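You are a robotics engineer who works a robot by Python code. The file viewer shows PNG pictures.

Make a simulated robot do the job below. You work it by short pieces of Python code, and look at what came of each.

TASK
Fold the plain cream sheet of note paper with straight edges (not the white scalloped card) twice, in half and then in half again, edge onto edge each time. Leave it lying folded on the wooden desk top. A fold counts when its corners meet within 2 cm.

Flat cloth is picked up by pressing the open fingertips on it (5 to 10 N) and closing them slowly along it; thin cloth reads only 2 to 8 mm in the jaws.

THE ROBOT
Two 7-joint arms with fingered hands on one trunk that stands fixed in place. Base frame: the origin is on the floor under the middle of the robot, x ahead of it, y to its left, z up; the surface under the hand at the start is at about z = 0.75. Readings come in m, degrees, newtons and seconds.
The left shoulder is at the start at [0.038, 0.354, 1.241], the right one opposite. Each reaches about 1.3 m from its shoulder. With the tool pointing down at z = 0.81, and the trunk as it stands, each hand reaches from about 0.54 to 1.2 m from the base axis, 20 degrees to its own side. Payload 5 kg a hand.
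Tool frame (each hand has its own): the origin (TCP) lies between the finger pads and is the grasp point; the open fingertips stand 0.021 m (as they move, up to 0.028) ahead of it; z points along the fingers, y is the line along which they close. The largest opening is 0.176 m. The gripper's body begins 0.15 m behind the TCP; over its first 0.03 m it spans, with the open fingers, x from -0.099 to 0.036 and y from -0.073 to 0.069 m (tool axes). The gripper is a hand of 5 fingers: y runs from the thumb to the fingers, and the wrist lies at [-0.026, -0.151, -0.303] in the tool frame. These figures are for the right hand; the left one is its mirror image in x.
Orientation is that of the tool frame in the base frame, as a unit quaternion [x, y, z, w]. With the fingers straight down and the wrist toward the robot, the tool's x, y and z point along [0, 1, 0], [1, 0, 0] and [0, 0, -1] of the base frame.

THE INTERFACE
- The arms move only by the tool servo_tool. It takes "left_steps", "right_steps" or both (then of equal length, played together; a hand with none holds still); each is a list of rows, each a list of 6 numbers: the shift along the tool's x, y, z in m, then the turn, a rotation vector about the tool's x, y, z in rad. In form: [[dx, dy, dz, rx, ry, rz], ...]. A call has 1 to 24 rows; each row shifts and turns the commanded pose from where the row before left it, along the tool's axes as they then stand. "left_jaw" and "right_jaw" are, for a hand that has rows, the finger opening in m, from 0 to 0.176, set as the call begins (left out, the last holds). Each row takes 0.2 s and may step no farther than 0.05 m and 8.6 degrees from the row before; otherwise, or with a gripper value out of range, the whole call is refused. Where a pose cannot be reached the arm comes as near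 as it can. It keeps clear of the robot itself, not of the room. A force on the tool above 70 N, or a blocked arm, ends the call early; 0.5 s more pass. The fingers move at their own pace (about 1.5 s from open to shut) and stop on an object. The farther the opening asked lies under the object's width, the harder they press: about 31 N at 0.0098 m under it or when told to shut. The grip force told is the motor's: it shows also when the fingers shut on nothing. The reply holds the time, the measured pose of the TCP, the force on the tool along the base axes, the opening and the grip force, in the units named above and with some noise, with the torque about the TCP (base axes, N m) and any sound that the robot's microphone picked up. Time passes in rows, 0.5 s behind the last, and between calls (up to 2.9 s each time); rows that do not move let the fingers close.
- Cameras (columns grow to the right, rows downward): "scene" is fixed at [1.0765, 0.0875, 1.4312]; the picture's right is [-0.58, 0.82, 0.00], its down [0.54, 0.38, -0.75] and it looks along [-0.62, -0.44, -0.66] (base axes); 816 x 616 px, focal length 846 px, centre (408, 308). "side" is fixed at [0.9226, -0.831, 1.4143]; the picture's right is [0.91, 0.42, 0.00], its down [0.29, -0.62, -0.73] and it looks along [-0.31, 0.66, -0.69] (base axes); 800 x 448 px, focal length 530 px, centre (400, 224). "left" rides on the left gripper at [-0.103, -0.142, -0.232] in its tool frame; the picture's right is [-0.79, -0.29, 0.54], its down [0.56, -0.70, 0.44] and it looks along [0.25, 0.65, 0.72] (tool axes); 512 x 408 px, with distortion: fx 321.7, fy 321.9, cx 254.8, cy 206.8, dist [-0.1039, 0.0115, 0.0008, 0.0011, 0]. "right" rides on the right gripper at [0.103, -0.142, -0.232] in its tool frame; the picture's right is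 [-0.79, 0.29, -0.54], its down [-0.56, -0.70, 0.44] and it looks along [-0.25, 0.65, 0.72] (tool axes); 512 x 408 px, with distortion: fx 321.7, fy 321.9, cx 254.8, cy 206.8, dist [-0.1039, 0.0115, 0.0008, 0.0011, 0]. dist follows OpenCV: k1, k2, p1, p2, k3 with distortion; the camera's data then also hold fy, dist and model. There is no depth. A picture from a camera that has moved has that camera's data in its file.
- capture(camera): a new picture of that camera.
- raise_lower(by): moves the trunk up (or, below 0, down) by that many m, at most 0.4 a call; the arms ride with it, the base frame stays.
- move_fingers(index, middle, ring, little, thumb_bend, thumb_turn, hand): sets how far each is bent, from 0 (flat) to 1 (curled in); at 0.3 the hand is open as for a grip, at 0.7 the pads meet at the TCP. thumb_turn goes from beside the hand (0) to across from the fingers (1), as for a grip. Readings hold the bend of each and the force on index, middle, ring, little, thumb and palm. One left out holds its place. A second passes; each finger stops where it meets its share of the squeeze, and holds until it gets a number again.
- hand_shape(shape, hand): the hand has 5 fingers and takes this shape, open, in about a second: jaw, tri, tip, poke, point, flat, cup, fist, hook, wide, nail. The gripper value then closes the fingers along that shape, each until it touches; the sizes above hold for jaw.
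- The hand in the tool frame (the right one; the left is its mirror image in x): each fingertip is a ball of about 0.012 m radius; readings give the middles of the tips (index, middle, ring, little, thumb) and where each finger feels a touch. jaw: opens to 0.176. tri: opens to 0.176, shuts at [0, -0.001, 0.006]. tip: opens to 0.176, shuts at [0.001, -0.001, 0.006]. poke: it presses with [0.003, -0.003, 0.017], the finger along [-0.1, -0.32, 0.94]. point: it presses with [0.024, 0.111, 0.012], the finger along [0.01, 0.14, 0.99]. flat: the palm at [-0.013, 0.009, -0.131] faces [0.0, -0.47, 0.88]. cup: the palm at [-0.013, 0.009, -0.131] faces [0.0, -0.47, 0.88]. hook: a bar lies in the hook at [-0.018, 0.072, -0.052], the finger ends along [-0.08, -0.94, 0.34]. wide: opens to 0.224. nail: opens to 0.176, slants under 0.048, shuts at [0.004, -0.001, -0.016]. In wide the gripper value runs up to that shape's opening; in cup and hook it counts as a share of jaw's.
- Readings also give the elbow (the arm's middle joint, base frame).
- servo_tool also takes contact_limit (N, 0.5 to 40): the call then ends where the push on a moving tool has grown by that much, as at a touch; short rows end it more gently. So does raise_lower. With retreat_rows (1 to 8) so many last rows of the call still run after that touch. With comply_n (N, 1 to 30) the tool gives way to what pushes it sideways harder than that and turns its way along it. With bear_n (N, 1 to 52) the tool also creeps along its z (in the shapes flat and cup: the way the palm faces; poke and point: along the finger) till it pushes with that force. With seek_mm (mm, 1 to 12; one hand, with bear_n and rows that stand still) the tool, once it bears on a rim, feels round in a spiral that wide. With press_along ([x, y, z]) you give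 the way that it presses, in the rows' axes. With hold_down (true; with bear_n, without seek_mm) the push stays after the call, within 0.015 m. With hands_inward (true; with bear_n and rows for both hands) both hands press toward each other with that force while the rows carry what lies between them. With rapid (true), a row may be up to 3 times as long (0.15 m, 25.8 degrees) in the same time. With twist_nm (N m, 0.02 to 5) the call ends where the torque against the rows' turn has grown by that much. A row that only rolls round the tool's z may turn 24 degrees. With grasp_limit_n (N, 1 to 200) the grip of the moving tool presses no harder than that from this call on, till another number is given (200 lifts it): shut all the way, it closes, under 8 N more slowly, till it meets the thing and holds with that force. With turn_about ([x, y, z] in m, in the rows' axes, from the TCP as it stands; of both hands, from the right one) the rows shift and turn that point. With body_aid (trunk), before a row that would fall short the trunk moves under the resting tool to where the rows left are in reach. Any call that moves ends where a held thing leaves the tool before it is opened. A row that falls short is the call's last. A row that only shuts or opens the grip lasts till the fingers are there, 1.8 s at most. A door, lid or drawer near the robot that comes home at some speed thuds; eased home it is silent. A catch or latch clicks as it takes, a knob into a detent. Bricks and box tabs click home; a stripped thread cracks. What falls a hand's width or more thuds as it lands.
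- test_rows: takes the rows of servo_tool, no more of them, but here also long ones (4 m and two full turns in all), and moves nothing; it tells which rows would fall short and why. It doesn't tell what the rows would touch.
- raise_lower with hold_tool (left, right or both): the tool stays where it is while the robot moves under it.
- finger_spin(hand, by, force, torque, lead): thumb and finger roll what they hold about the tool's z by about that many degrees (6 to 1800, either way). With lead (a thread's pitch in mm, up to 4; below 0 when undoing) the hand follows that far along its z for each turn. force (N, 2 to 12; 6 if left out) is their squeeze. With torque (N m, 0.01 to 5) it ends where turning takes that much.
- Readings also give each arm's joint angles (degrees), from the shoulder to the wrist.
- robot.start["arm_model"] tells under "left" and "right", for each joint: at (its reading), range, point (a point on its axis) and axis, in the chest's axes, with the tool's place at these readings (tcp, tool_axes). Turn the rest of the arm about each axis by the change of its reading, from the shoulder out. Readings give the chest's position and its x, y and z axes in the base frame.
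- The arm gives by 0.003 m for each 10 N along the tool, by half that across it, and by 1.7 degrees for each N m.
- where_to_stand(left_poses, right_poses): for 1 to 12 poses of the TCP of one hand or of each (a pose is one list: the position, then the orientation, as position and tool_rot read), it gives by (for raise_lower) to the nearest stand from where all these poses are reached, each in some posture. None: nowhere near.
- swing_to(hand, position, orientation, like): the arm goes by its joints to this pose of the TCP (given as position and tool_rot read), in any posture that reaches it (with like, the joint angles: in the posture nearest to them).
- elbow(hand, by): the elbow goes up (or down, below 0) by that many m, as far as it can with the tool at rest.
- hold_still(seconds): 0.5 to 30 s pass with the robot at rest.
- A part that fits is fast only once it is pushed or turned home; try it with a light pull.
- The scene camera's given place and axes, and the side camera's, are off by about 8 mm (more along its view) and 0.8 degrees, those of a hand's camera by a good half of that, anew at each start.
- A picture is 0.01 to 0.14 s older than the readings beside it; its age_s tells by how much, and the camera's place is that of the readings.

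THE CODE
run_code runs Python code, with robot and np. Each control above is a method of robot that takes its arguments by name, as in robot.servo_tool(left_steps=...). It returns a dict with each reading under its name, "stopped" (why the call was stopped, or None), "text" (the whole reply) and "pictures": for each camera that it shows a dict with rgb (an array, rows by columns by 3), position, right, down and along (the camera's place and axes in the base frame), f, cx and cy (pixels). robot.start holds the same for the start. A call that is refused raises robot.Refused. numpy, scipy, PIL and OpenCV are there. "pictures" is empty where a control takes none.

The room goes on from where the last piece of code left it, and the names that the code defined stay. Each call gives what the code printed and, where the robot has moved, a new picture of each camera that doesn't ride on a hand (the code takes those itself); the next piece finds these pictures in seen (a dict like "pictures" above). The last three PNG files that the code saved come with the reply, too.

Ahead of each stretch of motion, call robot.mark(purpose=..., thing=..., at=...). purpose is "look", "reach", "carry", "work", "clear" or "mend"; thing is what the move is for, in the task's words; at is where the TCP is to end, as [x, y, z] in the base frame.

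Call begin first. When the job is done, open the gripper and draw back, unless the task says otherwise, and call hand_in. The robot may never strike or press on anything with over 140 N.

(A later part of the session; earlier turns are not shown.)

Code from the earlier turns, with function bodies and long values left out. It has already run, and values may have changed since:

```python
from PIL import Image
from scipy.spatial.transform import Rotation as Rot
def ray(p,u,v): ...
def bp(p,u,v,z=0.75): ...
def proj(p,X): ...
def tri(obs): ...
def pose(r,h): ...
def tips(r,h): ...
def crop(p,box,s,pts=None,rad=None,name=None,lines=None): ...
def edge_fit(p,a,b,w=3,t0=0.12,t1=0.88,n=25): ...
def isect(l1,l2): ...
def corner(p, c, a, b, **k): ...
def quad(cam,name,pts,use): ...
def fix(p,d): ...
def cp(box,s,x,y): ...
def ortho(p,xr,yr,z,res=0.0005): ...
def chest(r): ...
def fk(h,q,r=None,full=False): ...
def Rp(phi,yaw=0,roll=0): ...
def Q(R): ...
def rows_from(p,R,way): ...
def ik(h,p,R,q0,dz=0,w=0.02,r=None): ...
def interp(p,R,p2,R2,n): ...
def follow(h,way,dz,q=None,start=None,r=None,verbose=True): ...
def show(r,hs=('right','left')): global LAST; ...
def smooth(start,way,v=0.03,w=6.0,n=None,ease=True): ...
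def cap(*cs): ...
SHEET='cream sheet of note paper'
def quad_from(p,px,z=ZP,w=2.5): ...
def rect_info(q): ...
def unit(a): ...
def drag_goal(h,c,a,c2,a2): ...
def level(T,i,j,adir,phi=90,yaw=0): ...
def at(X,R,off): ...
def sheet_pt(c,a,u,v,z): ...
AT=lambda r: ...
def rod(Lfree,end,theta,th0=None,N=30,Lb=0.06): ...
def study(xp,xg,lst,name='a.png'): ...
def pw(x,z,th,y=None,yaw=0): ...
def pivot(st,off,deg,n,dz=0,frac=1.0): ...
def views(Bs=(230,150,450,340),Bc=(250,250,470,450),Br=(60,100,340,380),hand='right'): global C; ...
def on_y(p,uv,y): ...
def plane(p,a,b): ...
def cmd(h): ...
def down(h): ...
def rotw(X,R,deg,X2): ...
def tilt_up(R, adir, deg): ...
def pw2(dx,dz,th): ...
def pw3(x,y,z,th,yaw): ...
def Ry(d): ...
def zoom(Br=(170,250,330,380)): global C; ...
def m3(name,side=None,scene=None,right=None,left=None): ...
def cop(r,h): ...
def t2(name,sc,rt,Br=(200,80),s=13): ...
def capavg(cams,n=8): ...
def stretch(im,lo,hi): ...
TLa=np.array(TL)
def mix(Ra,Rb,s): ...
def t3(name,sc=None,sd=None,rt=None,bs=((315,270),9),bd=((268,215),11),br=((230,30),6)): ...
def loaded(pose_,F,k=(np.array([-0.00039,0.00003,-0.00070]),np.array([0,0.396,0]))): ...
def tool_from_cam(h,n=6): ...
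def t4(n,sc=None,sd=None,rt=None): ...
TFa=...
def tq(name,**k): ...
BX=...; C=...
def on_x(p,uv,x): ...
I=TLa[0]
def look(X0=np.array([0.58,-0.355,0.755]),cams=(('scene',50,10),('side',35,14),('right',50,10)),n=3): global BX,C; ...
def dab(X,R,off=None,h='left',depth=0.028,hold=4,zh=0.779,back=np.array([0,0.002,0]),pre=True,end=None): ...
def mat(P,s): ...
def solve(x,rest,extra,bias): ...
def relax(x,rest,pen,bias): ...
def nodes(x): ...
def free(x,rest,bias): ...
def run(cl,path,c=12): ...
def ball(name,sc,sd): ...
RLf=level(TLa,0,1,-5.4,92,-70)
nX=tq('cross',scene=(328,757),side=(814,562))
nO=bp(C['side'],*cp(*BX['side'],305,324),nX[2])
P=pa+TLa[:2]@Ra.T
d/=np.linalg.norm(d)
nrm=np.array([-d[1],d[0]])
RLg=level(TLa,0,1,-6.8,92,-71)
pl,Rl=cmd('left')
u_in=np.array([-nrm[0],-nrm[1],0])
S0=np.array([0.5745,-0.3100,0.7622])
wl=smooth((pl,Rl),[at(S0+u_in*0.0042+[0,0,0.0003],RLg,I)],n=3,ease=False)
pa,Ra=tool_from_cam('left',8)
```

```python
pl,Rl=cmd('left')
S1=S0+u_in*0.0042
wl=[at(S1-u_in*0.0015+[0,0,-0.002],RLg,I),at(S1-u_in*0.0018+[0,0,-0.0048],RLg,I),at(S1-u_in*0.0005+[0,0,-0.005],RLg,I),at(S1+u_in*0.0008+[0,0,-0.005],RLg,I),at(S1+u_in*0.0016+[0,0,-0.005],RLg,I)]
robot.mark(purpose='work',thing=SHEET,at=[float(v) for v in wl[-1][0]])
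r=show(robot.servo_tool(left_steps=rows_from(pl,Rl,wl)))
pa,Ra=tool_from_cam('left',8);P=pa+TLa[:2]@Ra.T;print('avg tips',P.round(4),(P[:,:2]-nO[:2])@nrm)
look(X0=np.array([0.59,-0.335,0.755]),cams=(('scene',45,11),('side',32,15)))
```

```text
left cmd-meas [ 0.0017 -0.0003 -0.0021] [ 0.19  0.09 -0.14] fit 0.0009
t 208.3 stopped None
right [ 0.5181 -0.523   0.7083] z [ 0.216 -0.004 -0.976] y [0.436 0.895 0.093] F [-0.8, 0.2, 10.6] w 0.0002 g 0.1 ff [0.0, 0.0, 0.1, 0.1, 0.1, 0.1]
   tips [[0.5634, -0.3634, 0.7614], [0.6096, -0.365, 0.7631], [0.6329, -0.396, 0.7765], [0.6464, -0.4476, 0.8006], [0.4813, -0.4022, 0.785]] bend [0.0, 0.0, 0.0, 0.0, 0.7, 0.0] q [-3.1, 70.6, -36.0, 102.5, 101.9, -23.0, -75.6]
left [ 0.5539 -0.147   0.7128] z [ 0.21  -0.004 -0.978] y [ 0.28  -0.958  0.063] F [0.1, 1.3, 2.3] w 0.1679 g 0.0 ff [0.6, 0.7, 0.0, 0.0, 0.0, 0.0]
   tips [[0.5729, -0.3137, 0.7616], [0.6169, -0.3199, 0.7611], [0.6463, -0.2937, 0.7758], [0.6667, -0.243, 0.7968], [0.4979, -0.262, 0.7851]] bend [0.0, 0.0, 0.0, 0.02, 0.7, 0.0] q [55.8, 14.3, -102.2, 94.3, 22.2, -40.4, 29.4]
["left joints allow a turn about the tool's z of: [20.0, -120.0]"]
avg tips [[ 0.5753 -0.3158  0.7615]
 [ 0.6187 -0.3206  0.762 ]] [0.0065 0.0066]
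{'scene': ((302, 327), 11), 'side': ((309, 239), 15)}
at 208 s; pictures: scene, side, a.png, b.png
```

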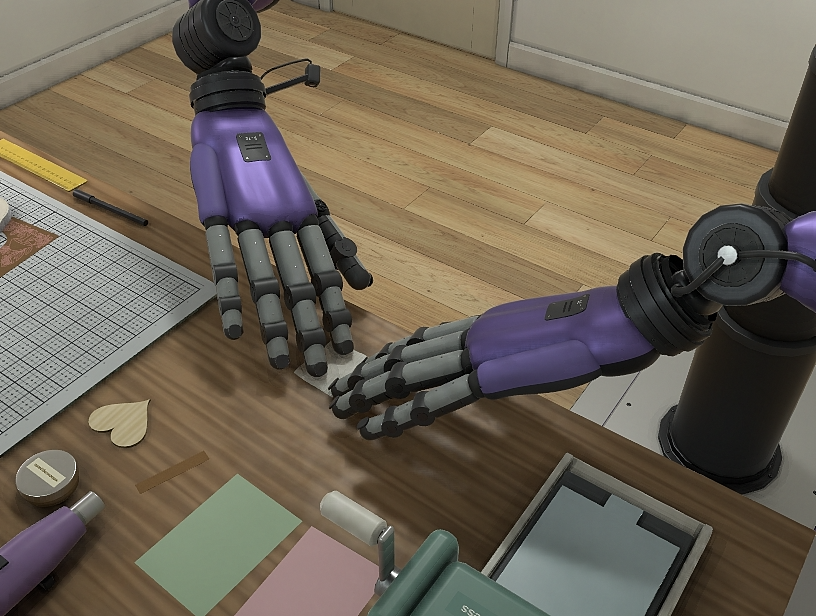

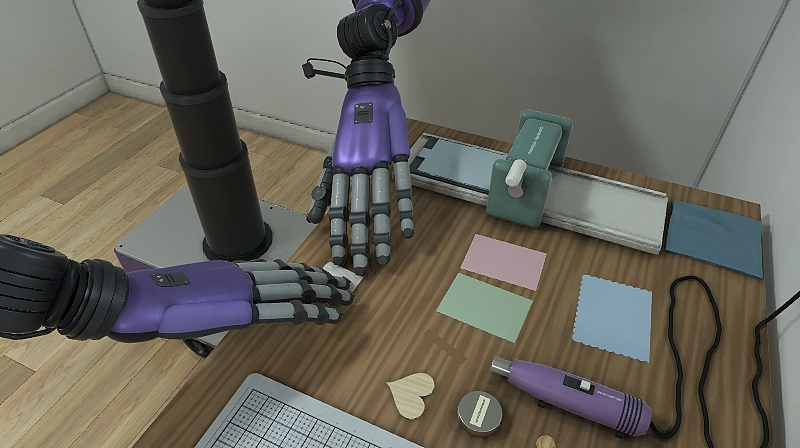

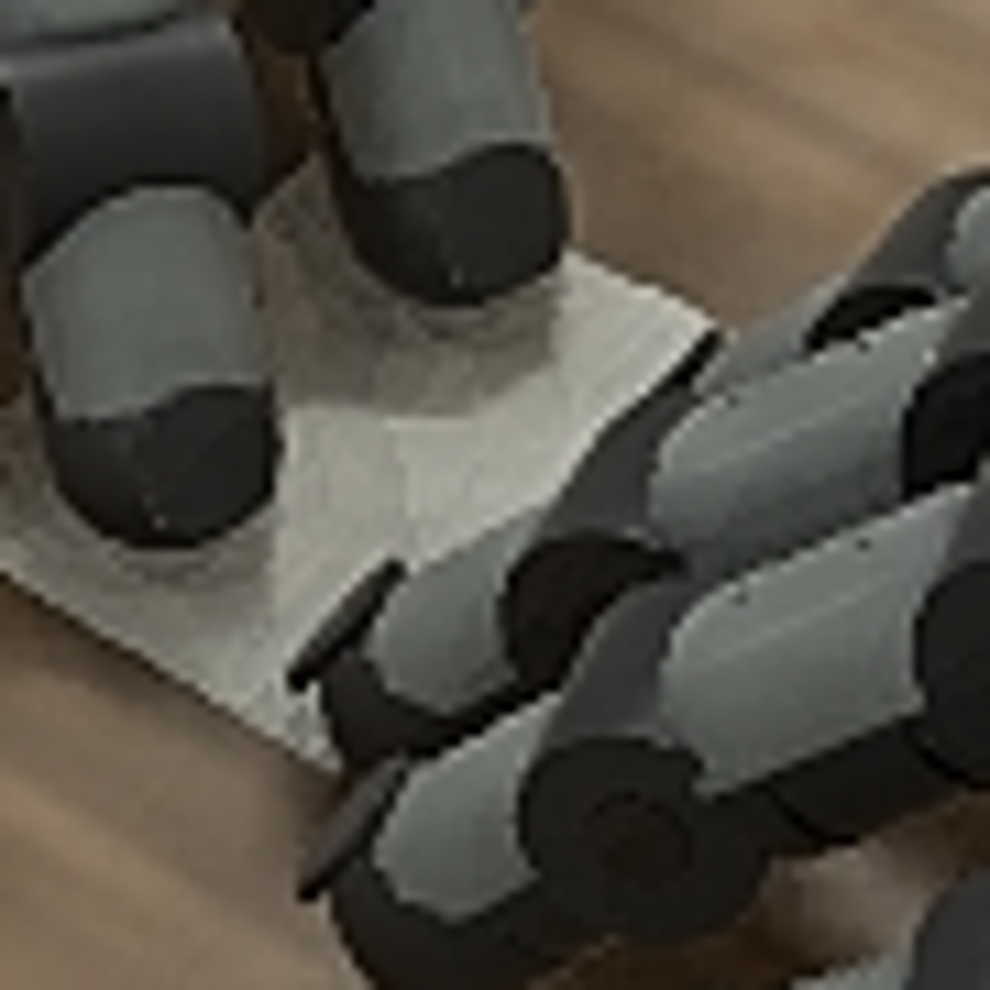

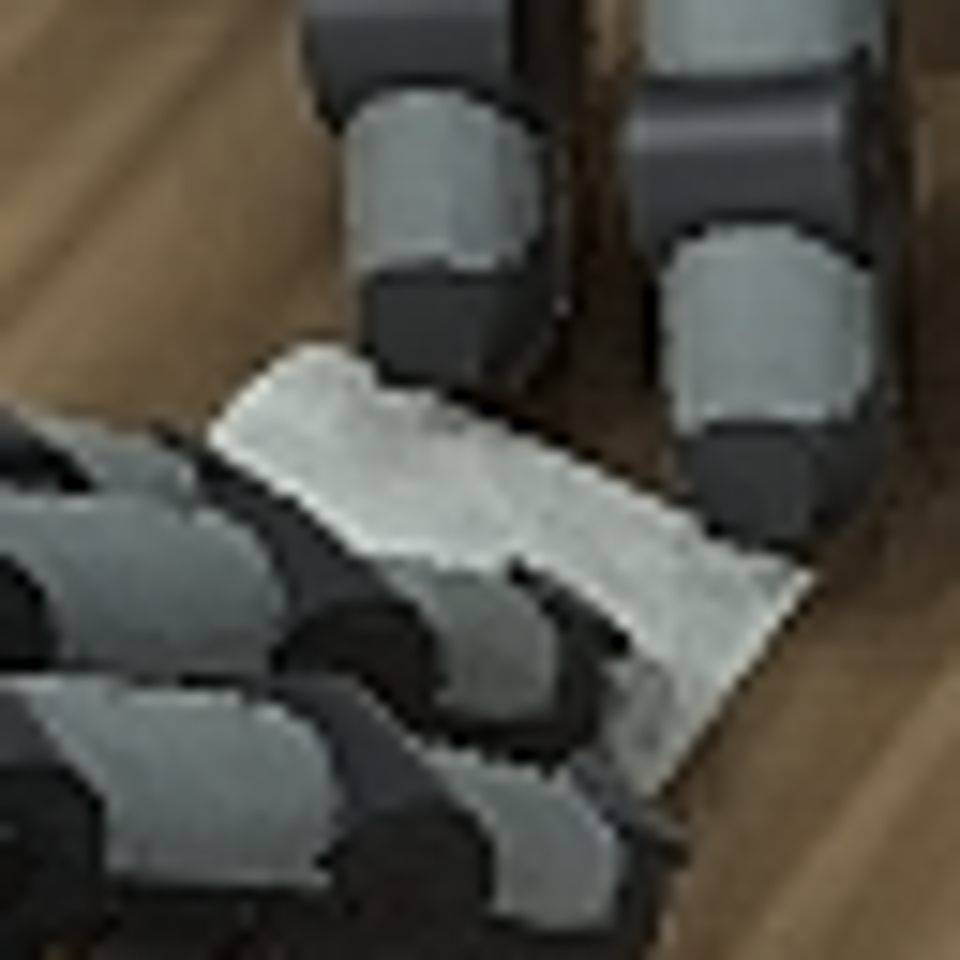

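```python
pl,Rl=cmd('left')
Z=np.array([0,0,1.])
wl=[at(S1+u_in*a+Z*-0.0042,RLg,I) for a in (-0.001,-0.004,-0.0062)]
robot.mark(purpose='mend',thing=SHEET,at=[float(v) for v in wl[-1][0]])
r=show(robot.servo_tool(left_steps=rows_from(pl,Rl,wl)))
pa,Ra=tool_from_cam('left',8);P=pa+TLa[:2]@Ra.T;print('avg tips',P.round(4),(P[:,:2]-nO[:2])@nrm)
look(X0=np.array([0.59,-0.335,0.755]),cams=(('scene',45,11),('side',32,15)))
```

```text
left cmd-meas [ 0.0018 -0.0011 -0.0018] [ 0.78  0.19 -0.45] fit 0.0006
t 209.3 stopped None
right [ 0.5182 -0.523   0.7082] z [ 0.216 -0.004 -0.976] y [0.436 0.895 0.093] F [-1.5, 0.3, 10.7] w 0.0002 g 0.1 ff [0.0, 0.0, 0.0, 0.0, 0.1, 0.1]
   tips [[0.5635, -0.3634, 0.7613], [0.6097, -0.365, 0.763], [0.633, -0.396, 0.7764], [0.6465, -0.4476, 0.8005], [0.4814, -0.4022, 0.7849]] bend [0.0, 0.0, 0.0, 0.0, 0.7, 0.0] q [-3.1, 70.6, -36.0, 102.5, 102.0, -23.0, -75.7]
left [ 0.5552 -0.1413  0.7141] z [ 0.203  0.    -0.979] y [ 0.271 -0.961  0.056] F [0.7, 0.5, 0.7] w 0.1679 g 0.0 ff [0.5, 1.2, 0.1, 0.0, 0.0, 0.0]
   tips [[0.5729, -0.3085, 0.7618], [0.616, -0.3154, 0.762], [0.6466, -0.2893, 0.7756], [0.6676, -0.2389, 0.7968], [0.4986, -0.2562, 0.7861]] bend [0.0, 0.0, 0.0, 0.02, 0.7, 0.0] q [56.6, 14.8, -102.7, 94.6, 23.9, -40.0, 28.4]
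["left joints allow a turn about the tool's z of: [20.0, -120.0]"]
avg tips [[ 0.575  -0.309   0.7608]
 [ 0.6183 -0.3141  0.7609]] [0.0131 0.013 ]
{'scene': ((302, 327), 11), 'side': ((309, 239), 15)}
at 209 s; pictures: scene, side, a.png, b.png
```

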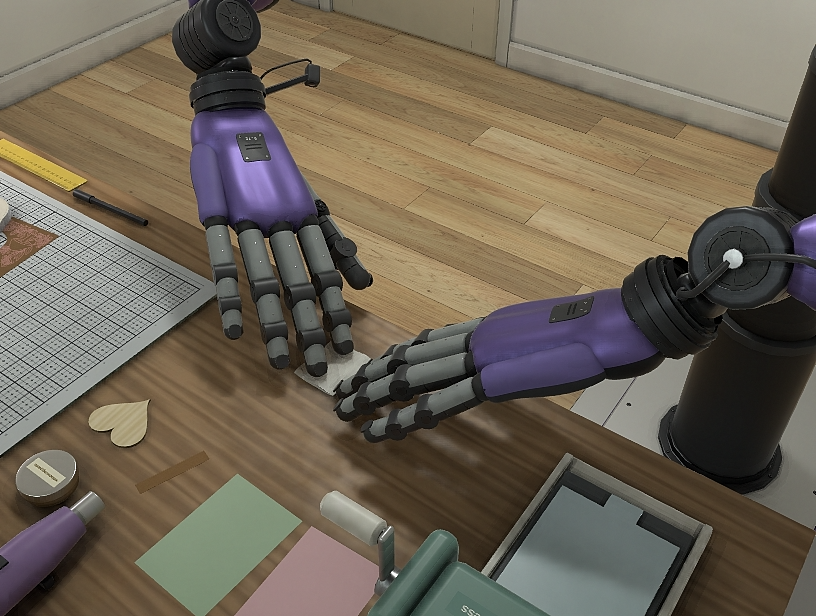

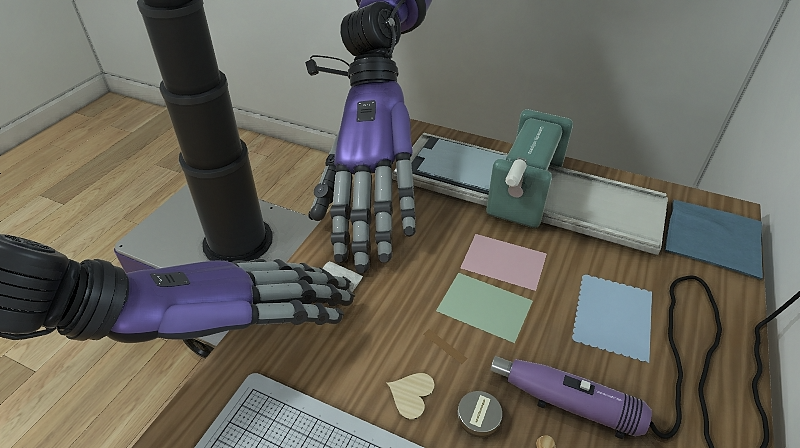

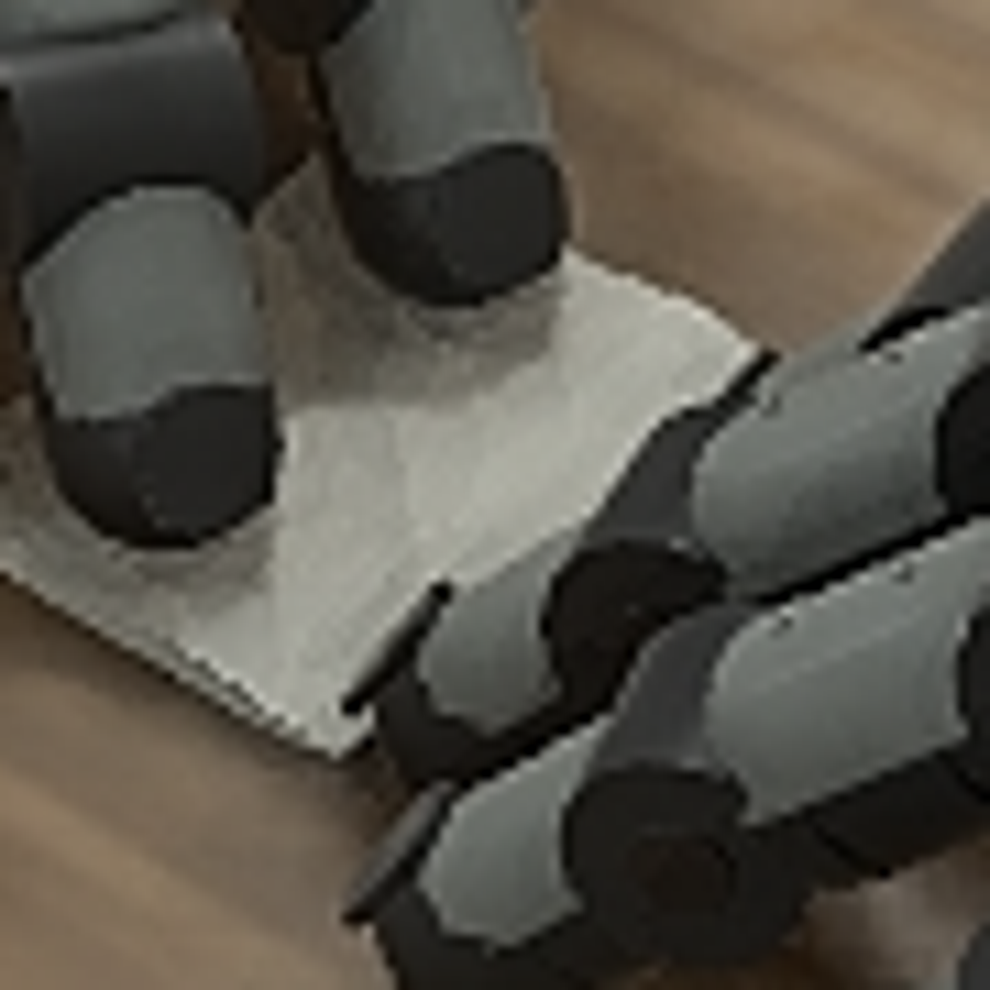

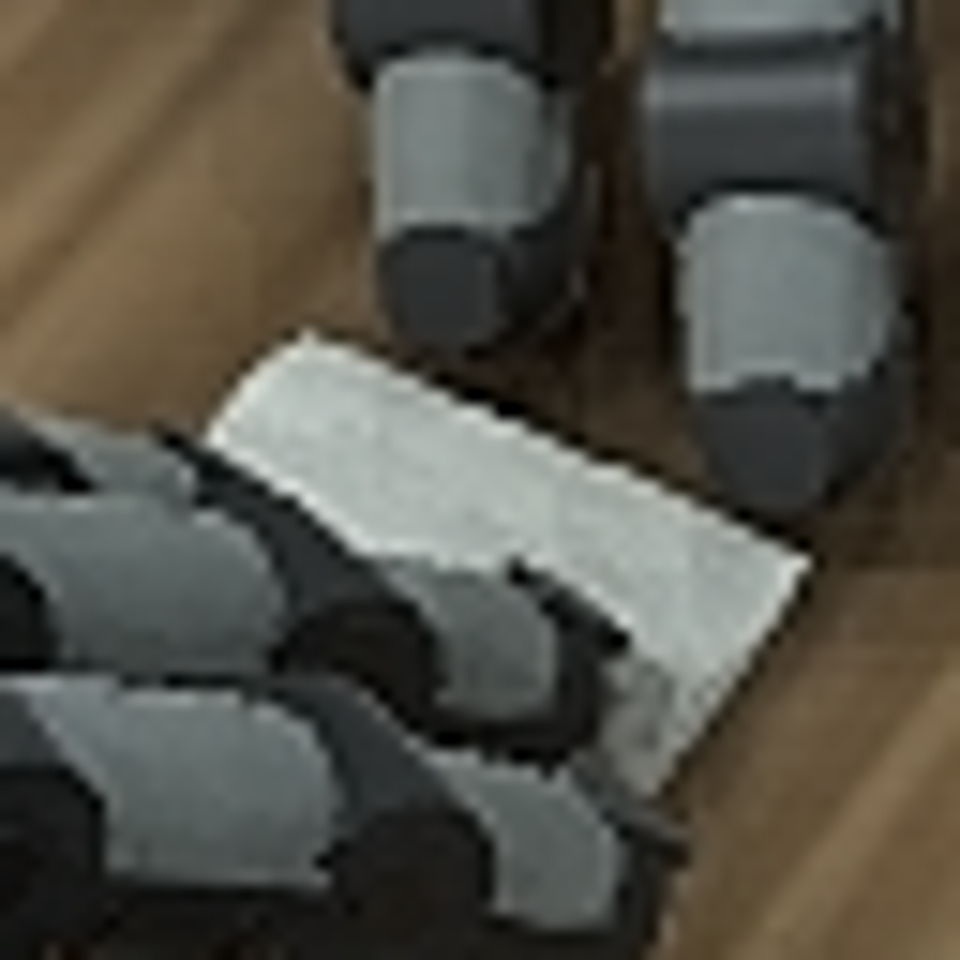

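```python
pl,Rl=cmd('left')
wl=[at(S1+u_in*a+Z*-0.0040,RLg,I) for a in (-0.0042,-0.0025,-0.0012,-0.0004)]
robot.mark(purpose='work',thing=SHEET,at=[float(v) for v in wl[-1][0]])
r=show(robot.servo_tool(left_steps=rows_from(pl,Rl,wl)))
pa,Ra=tool_from_cam('left',8);P=pa+TLa[:2]@Ra.T;print('avg tips',P.round(4),(P[:,:2]-nO[:2])@nrm)
look(X0=np.array([0.59,-0.335,0.755]),cams=(('scene',45,11),('side',32,15)))
```

```text
left cmd-meas [ 0.0021  0.0015 -0.001 ] [ 0.95 -0.1  -0.07] fit 0.0008
t 210.7 stopped None
right [ 0.5175 -0.5225  0.7085] z [ 0.214 -0.002 -0.977] y [0.44  0.893 0.095] F [-1.2, -0.9, 10.7] w 0.0002 g 0.0 ff [0.0, 0.1, 0.0, 0.0, 0.1, 0.1]
   tips [[0.5644, -0.3641, 0.7623], [0.6097, -0.365, 0.7636], [0.634, -0.396, 0.7763], [0.6462, -0.4479, 0.8009], [0.4813, -0.4018, 0.7856]] bend [0.0, 0.0, 0.0, 0.0, 0.7, 0.0] q [-3.0, 70.6, -36.0, 102.5, 101.9, -23.0, -75.4]
left [ 0.5558 -0.1485  0.7127] z [ 0.204 -0.004 -0.979] y [ 0.282 -0.957  0.063] F [0.8, 1.0, 2.1] w 0.1679 g 0.1 ff [0.6, 0.6, 0.1, 0.0, 0.1, 0.0]
   tips [[0.5754, -0.3151, 0.7616], [0.6192, -0.3208, 0.7618], [0.6489, -0.295, 0.7753], [0.6693, -0.2442, 0.7962], [0.5005, -0.2635, 0.7854]] bend [0.0, 0.0, 0.0, 0.02, 0.7, 0.0] q [55.8, 14.4, -102.0, 94.2, 22.8, -40.2, 29.1]
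["left joints allow a turn about the tool's z of: [20.0, -120.0]"]
avg tips [[ 0.5756 -0.3139  0.7603]
 [ 0.6189 -0.3185  0.7605]] [0.0084 0.0086]
{'scene': ((302, 327), 11), 'side': ((309, 239), 15)}
at 211 s; pictures: scene, side, a.png, b.png
```

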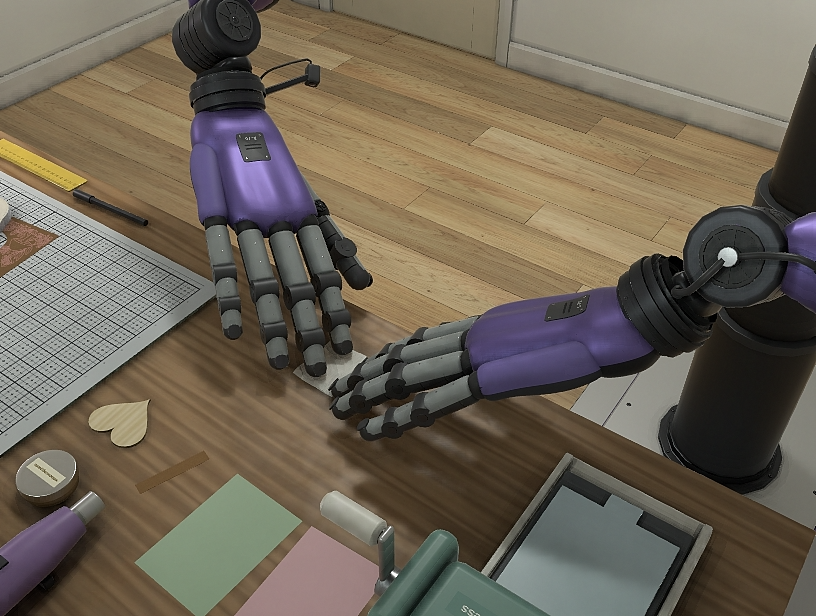

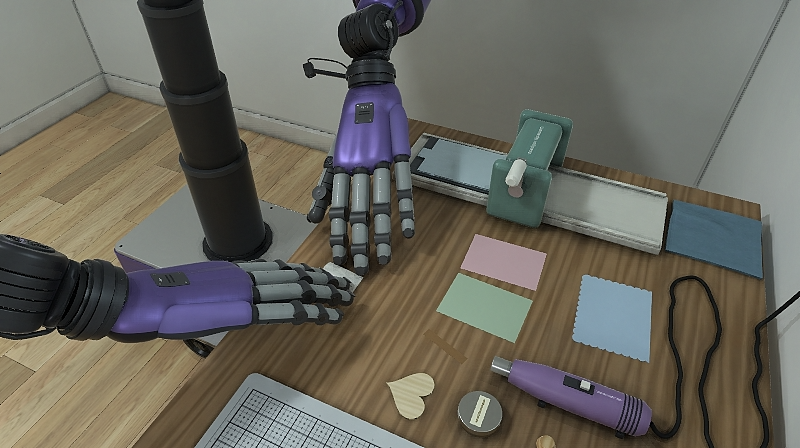

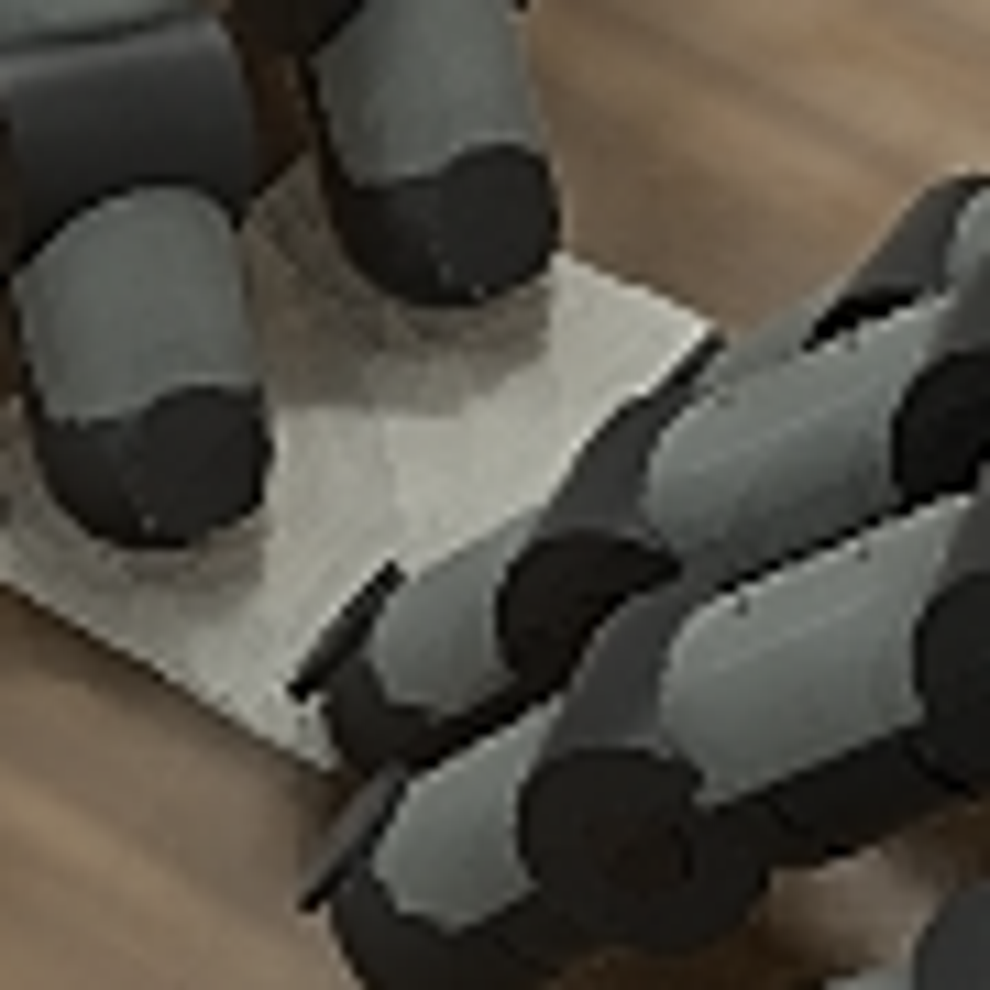

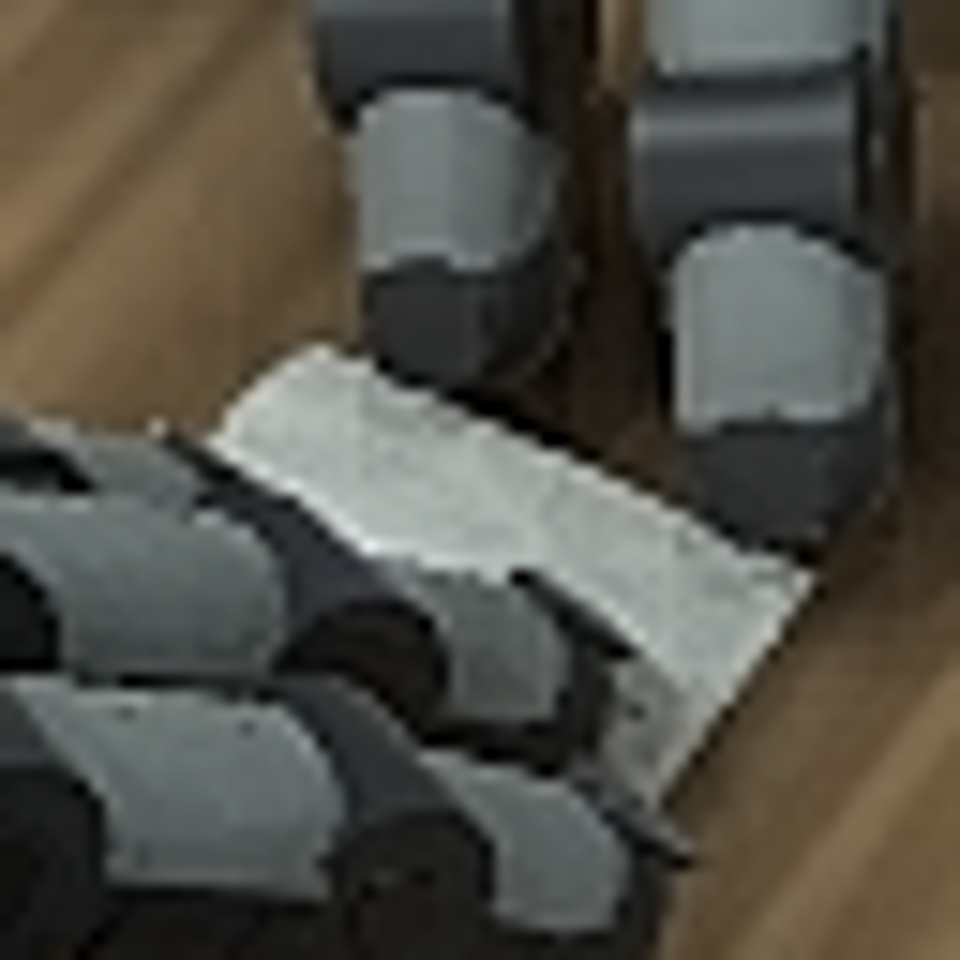

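```python
pl,Rl=cmd('left');pr,Rr=cmd('right')
u_out=-u_in
wl=[(pl-Z*z,Rl) for z in (0.003,0.006,0.008)]+[(pl-Z*0.008,Rl)]*5
wr=[(pr+Z*z,Rr) for z in (0.002,0.004,0.005)]+[(pr+Z*0.005+u_out*a,Rr) for a in (0.001,0.0025,0.004,0.0055,0.0065)]
robot.mark(purpose='work',thing=SHEET,at=[float(v) for v in wr[-1][0]])
r=show(robot.servo_tool(left_steps=rows_from(pl,Rl,wl),right_steps=rows_from(pr,Rr,wr)))
look(X0=np.array([0.59,-0.35,0.755]),cams=(('scene',48,11),('side',32,15),('left',50,10)))
```

```text
left cmd-meas [ 0.0002  0.0018 -0.0006] [ 0.6   0.24 -0.46] fit 0.0006
right cmd-meas [-0.0038 -0.0025 -0.0078] [-2.11  0.98  0.45] fit 0.0009
t 212.8 stopped None
right [ 0.516  -0.5183  0.711 ] z [ 0.206 -0.012 -0.979] y [0.443 0.893 0.082] F [-0.8, -3.4, 7.7] w 0.168 g 0.1 ff [0.0, 0.0, 0.1, 0.0, 0.0, 0.0]
   tips [[0.5638, -0.3595, 0.7628], [0.6077, -0.3603, 0.7625], [0.6332, -0.3915, 0.7772], [0.6457, -0.4432, 0.8015], [0.4808, -0.3967, 0.7872]] bend [0.0, 0.0, 0.0, 0.0, 0.7, 0.0] q [-2.1, 70.9, -37.1, 103.6, 97.7, -22.7, -70.5]
left [ 0.5562 -0.1472  0.7088] z [ 0.209 -0.029 -0.977] y [ 0.281 -0.956  0.089] F [0.4, 1.3, 4.6] w 0.0 g 0.0 ff [3.5, 1.1, 0.0, 0.0, 0.0, 0.0]
   tips [[0.5747, -0.3132, 0.7616], [0.6192, -0.3182, 0.7626], [0.6488, -0.2921, 0.7756], [0.6691, -0.2409, 0.7953], [0.5004, -0.2603, 0.7841]] bend [0.0, 0.0, 0.0, 0.02, 0.7, 0.0] q [54.5, 15.0, -101.5, 93.8, 21.0, -38.4, 29.3]
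["left joints allow a turn about the tool's z of: [20.0, -120.0]", "right joints allow a turn about the tool's z of: [10.0, -210.0]"]
{'scene': ((288, 318), 11), 'side': ((304, 246), 15), 'left': ((156, 63), 10)}
at 213 s; pictures: scene, side, a.png, b.png, c.png
```

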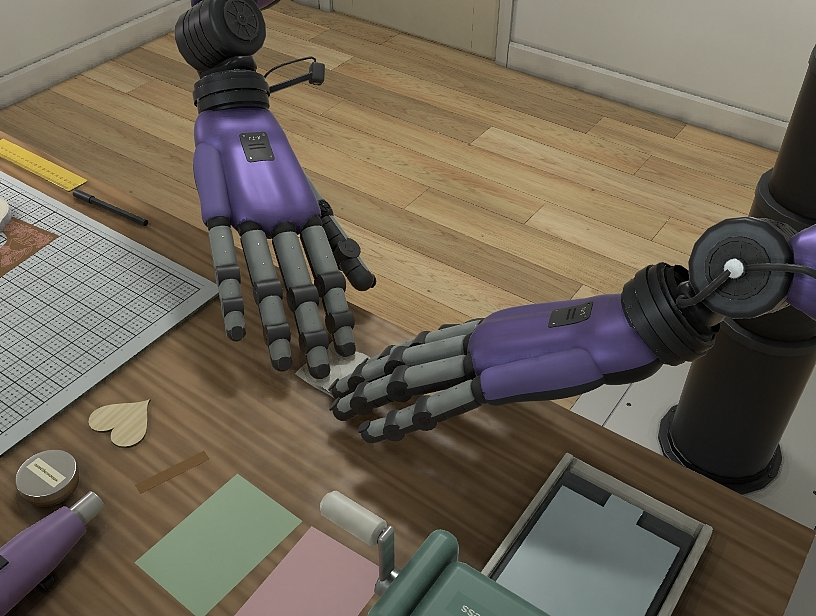

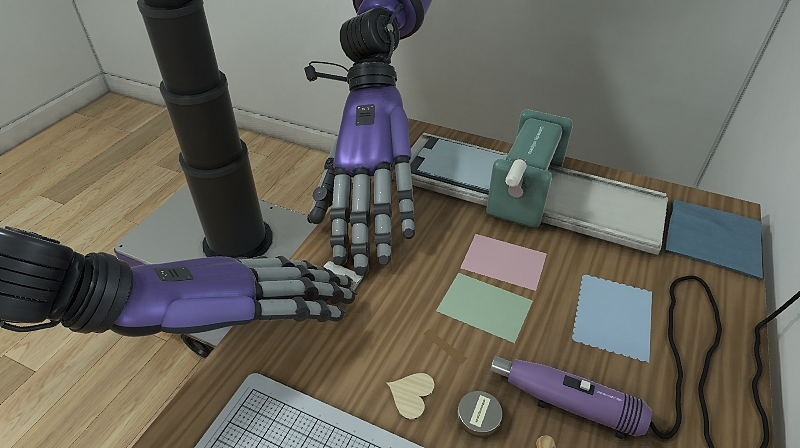

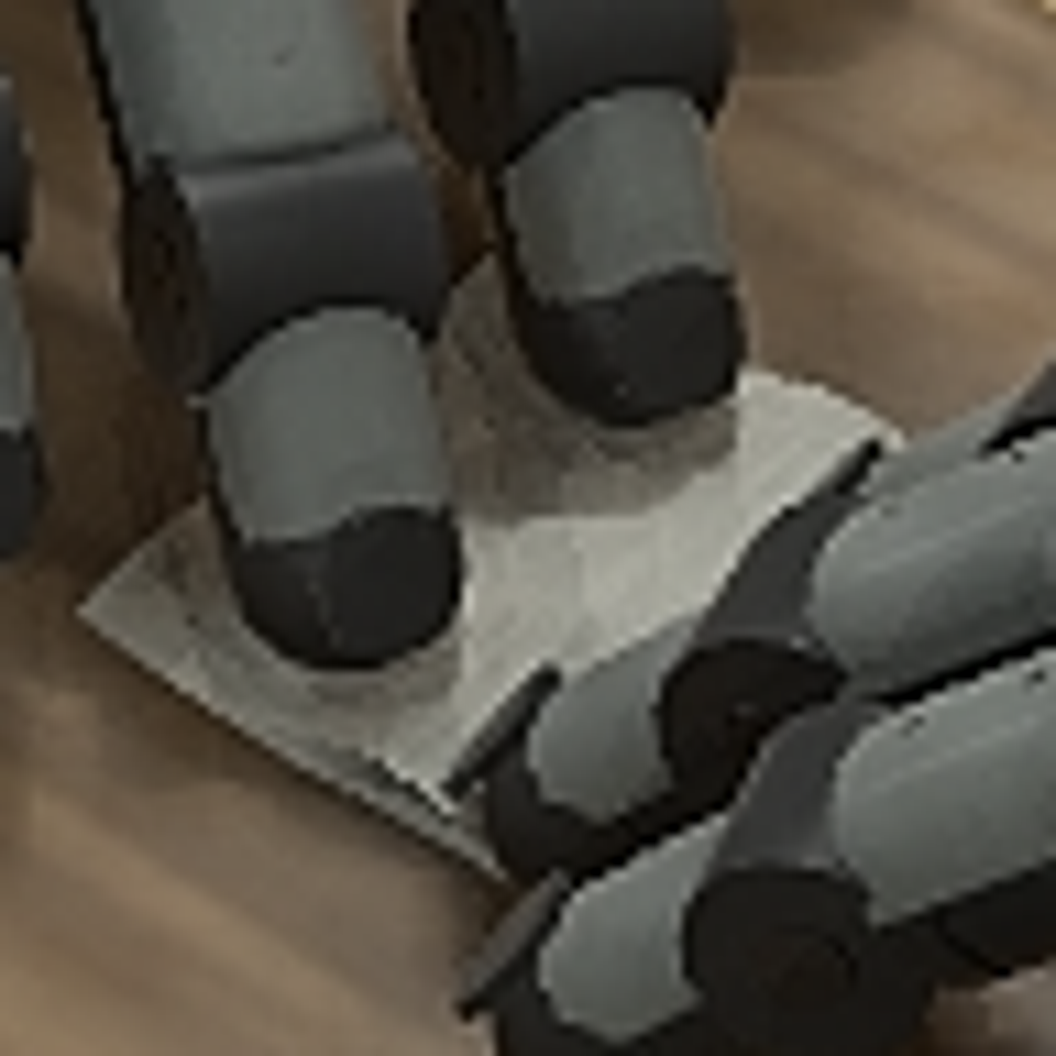

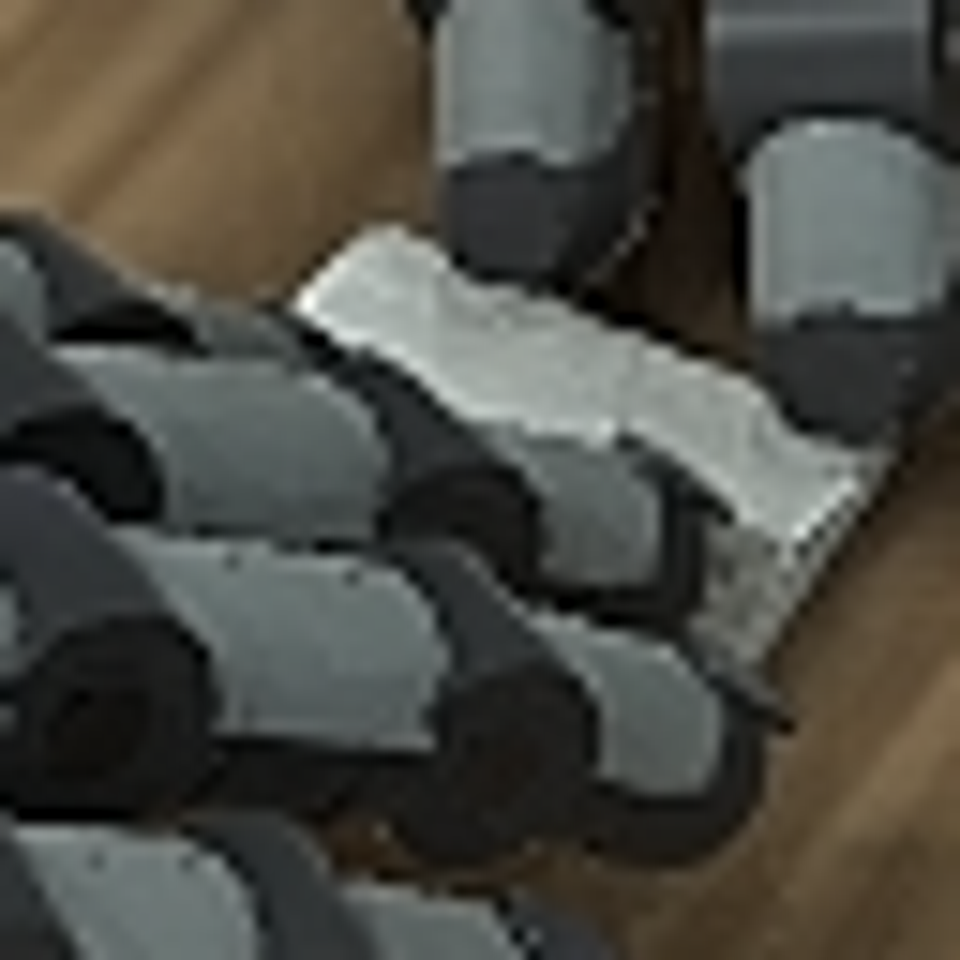

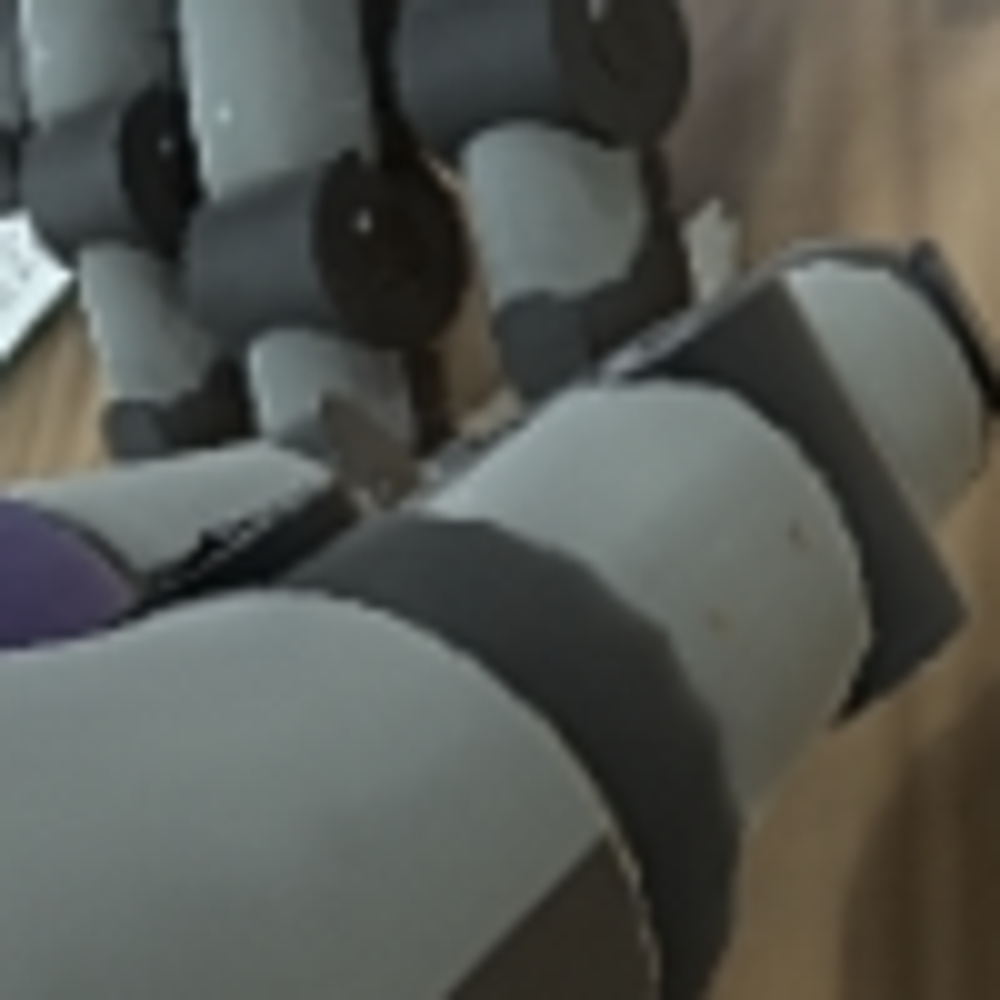

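```python
lX=bp(C['scene'],*cp(*BX['scene'],75,612),0.752);print('low end',lX)
for uv in [(300,770),(420,830),(505,880)]: print('low edge',bp(C['scene'],*cp(*BX['scene'],*uv),0.752).round(4))
tq('arch peak?',scene=(450,812),side=(862,487))
tq('arch b',scene=(375,762),side=(795,545))
for uv in [(745,372),(800,380),(850,402),(905,440)]: print('open edge',on_x(C['scene'],cp(*BX['scene'],*uv),0.5585).round(4))
im=crop(C['scene'],(300,370,342,405),24);Image.fromarray(stretch(im,40,190)).save('a.png')
im=crop(C['side'],(345,266,372,294),34);Image.fromarray(stretch(im,50,220)).save('b.png')
```

```text
low end [ 0.6229 -0.3844  0.752 ]
low edge [ 0.6263 -0.3518  0.752 ]
low edge [ 0.6256 -0.337   0.752 ]
low edge [ 0.6259 -0.3259  0.752 ]
arch peak? [ 0.6253 -0.3335  0.7559] [0.0005 0.0005]
arch b [ 0.6234 -0.3441  0.7557] [0.0003 0.0003]
open edge [ 0.5585 -0.3483  0.7552]
open edge [ 0.5585 -0.341   0.7583]
open edge [ 0.5585 -0.3345  0.7588]
open edge [ 0.5585 -0.3274  0.7574]
at 213 s; pictures: a.png, b.png
```

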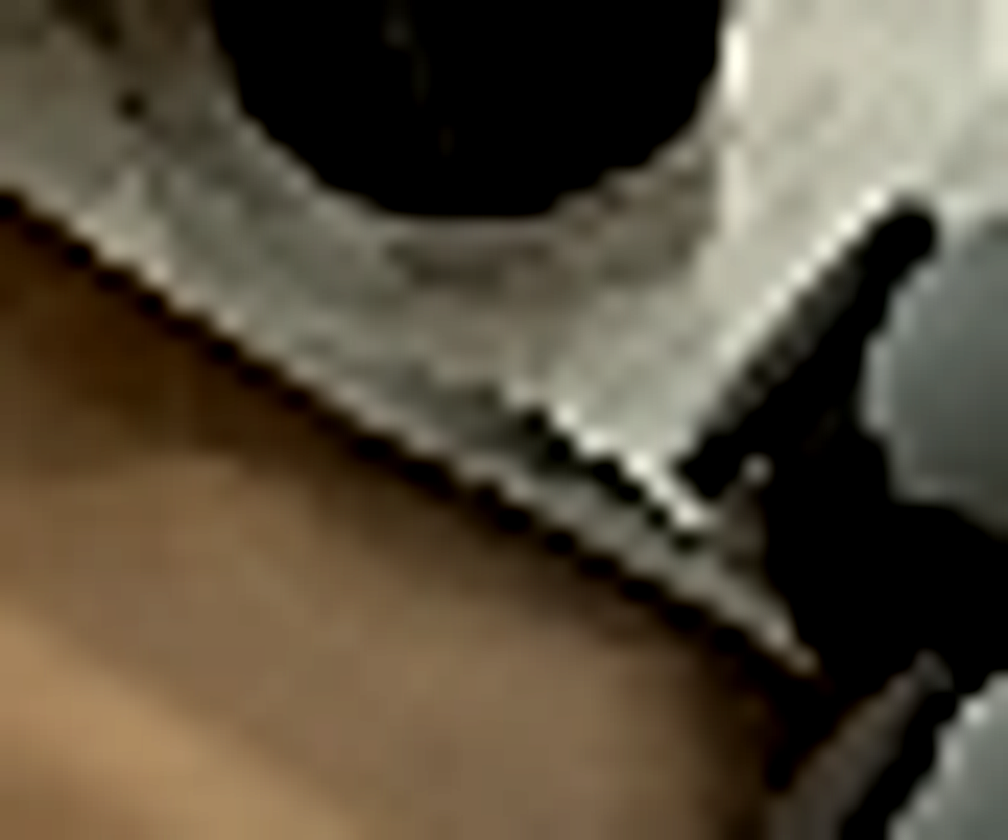

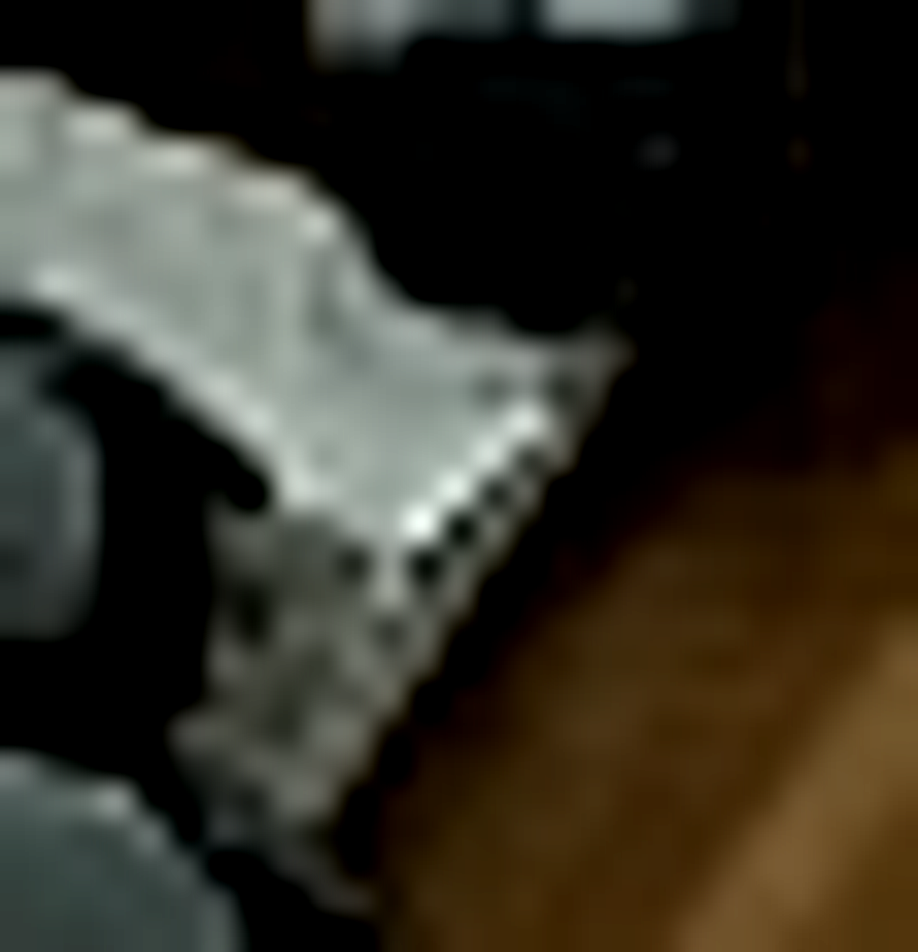

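```python
pl,Rl=cmd('left');pr,Rr=cmd('right')
i0=pr+Rr@TFa[0]
wl=[(pl-Z*z,Rl) for z in (0.003,0.005,0.005,0.005,0.005,0.005)]
Rz=lambda d:Rot.from_euler('z',d,degrees=True).as_matrix()
wr=[at(i0+(u_out*0.0036+np.array([0.001,0,0]))*s,Rz(1.6*s)@Rr,TFa[0]) for s in (0,0.2,0.45,0.7,0.9,1.0)]
robot.mark(purpose='work',thing=SHEET,at=[float(v) for v in wr[-1][0]])
r=show(robot.servo_tool(left_steps=rows_from(pl,Rl,wl),right_steps=rows_from(pr,Rr,wr)))
look(X0=np.array([0.59,-0.35,0.755]),cams=(('scene',48,11),('side',32,15),('left',50,10)))
```

```text
left cmd-meas [-0.0001  0.0006 -0.0047] [ 2.03  0.6  -0.49] fit 0.0005
right cmd-meas [-0.0014  0.0004 -0.0053] [-1.53  0.56  0.58] fit 0.0007
t 214.5 stopped None
right [ 0.5208 -0.5163  0.7105] z [ 0.212 -0.009 -0.977] y [0.419 0.904 0.083] F [-2.0, -5.9, 6.8] w 0.0003 g 0.0 ff [0.0, 0.0, 0.0, 0.0, 0.0, 0.0]
   tips [[0.5639, -0.3551, 0.7612], [0.608, -0.3566, 0.7619], [0.6336, -0.385, 0.7765], [0.6479, -0.4375, 0.8016], [0.4819, -0.3955, 0.7862]] bend [0.0, 0.0, 0.0, 0.0, 0.7, 0.0] q [-1.5, 70.2, -36.6, 102.8, 99.0, -24.4, -73.4]
left [ 0.5567 -0.1486  0.7032] z [ 0.208 -0.047 -0.977] y [ 0.283 -0.953  0.106] F [-1.2, 3.8, 8.4] w 0.168 g 0.1 ff [3.2, 0.9, 0.1, 0.0, 0.0, 0.0]
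   tips [[0.5756, -0.3138, 0.7598], [0.6198, -0.3198, 0.7602], [0.6497, -0.292, 0.7726], [0.6699, -0.2404, 0.7913], [0.5012, -0.2604, 0.7807]] bend [0.0, 0.0, 0.0, 0.02, 0.7, 0.0] q [53.5, 15.4, -100.9, 93.5, 19.9, -37.2, 29.6]
["left joints allow a turn about the tool's z of: [20.0, -120.0]", "right joints allow a turn about the tool's z of: [10.0, -210.0]"]
{'scene': ((288, 318), 11), 'side': ((304, 246), 15), 'left': ((155, 64), 10)}
at 215 s; pictures: scene, side, a.png, b.png, c.png
```

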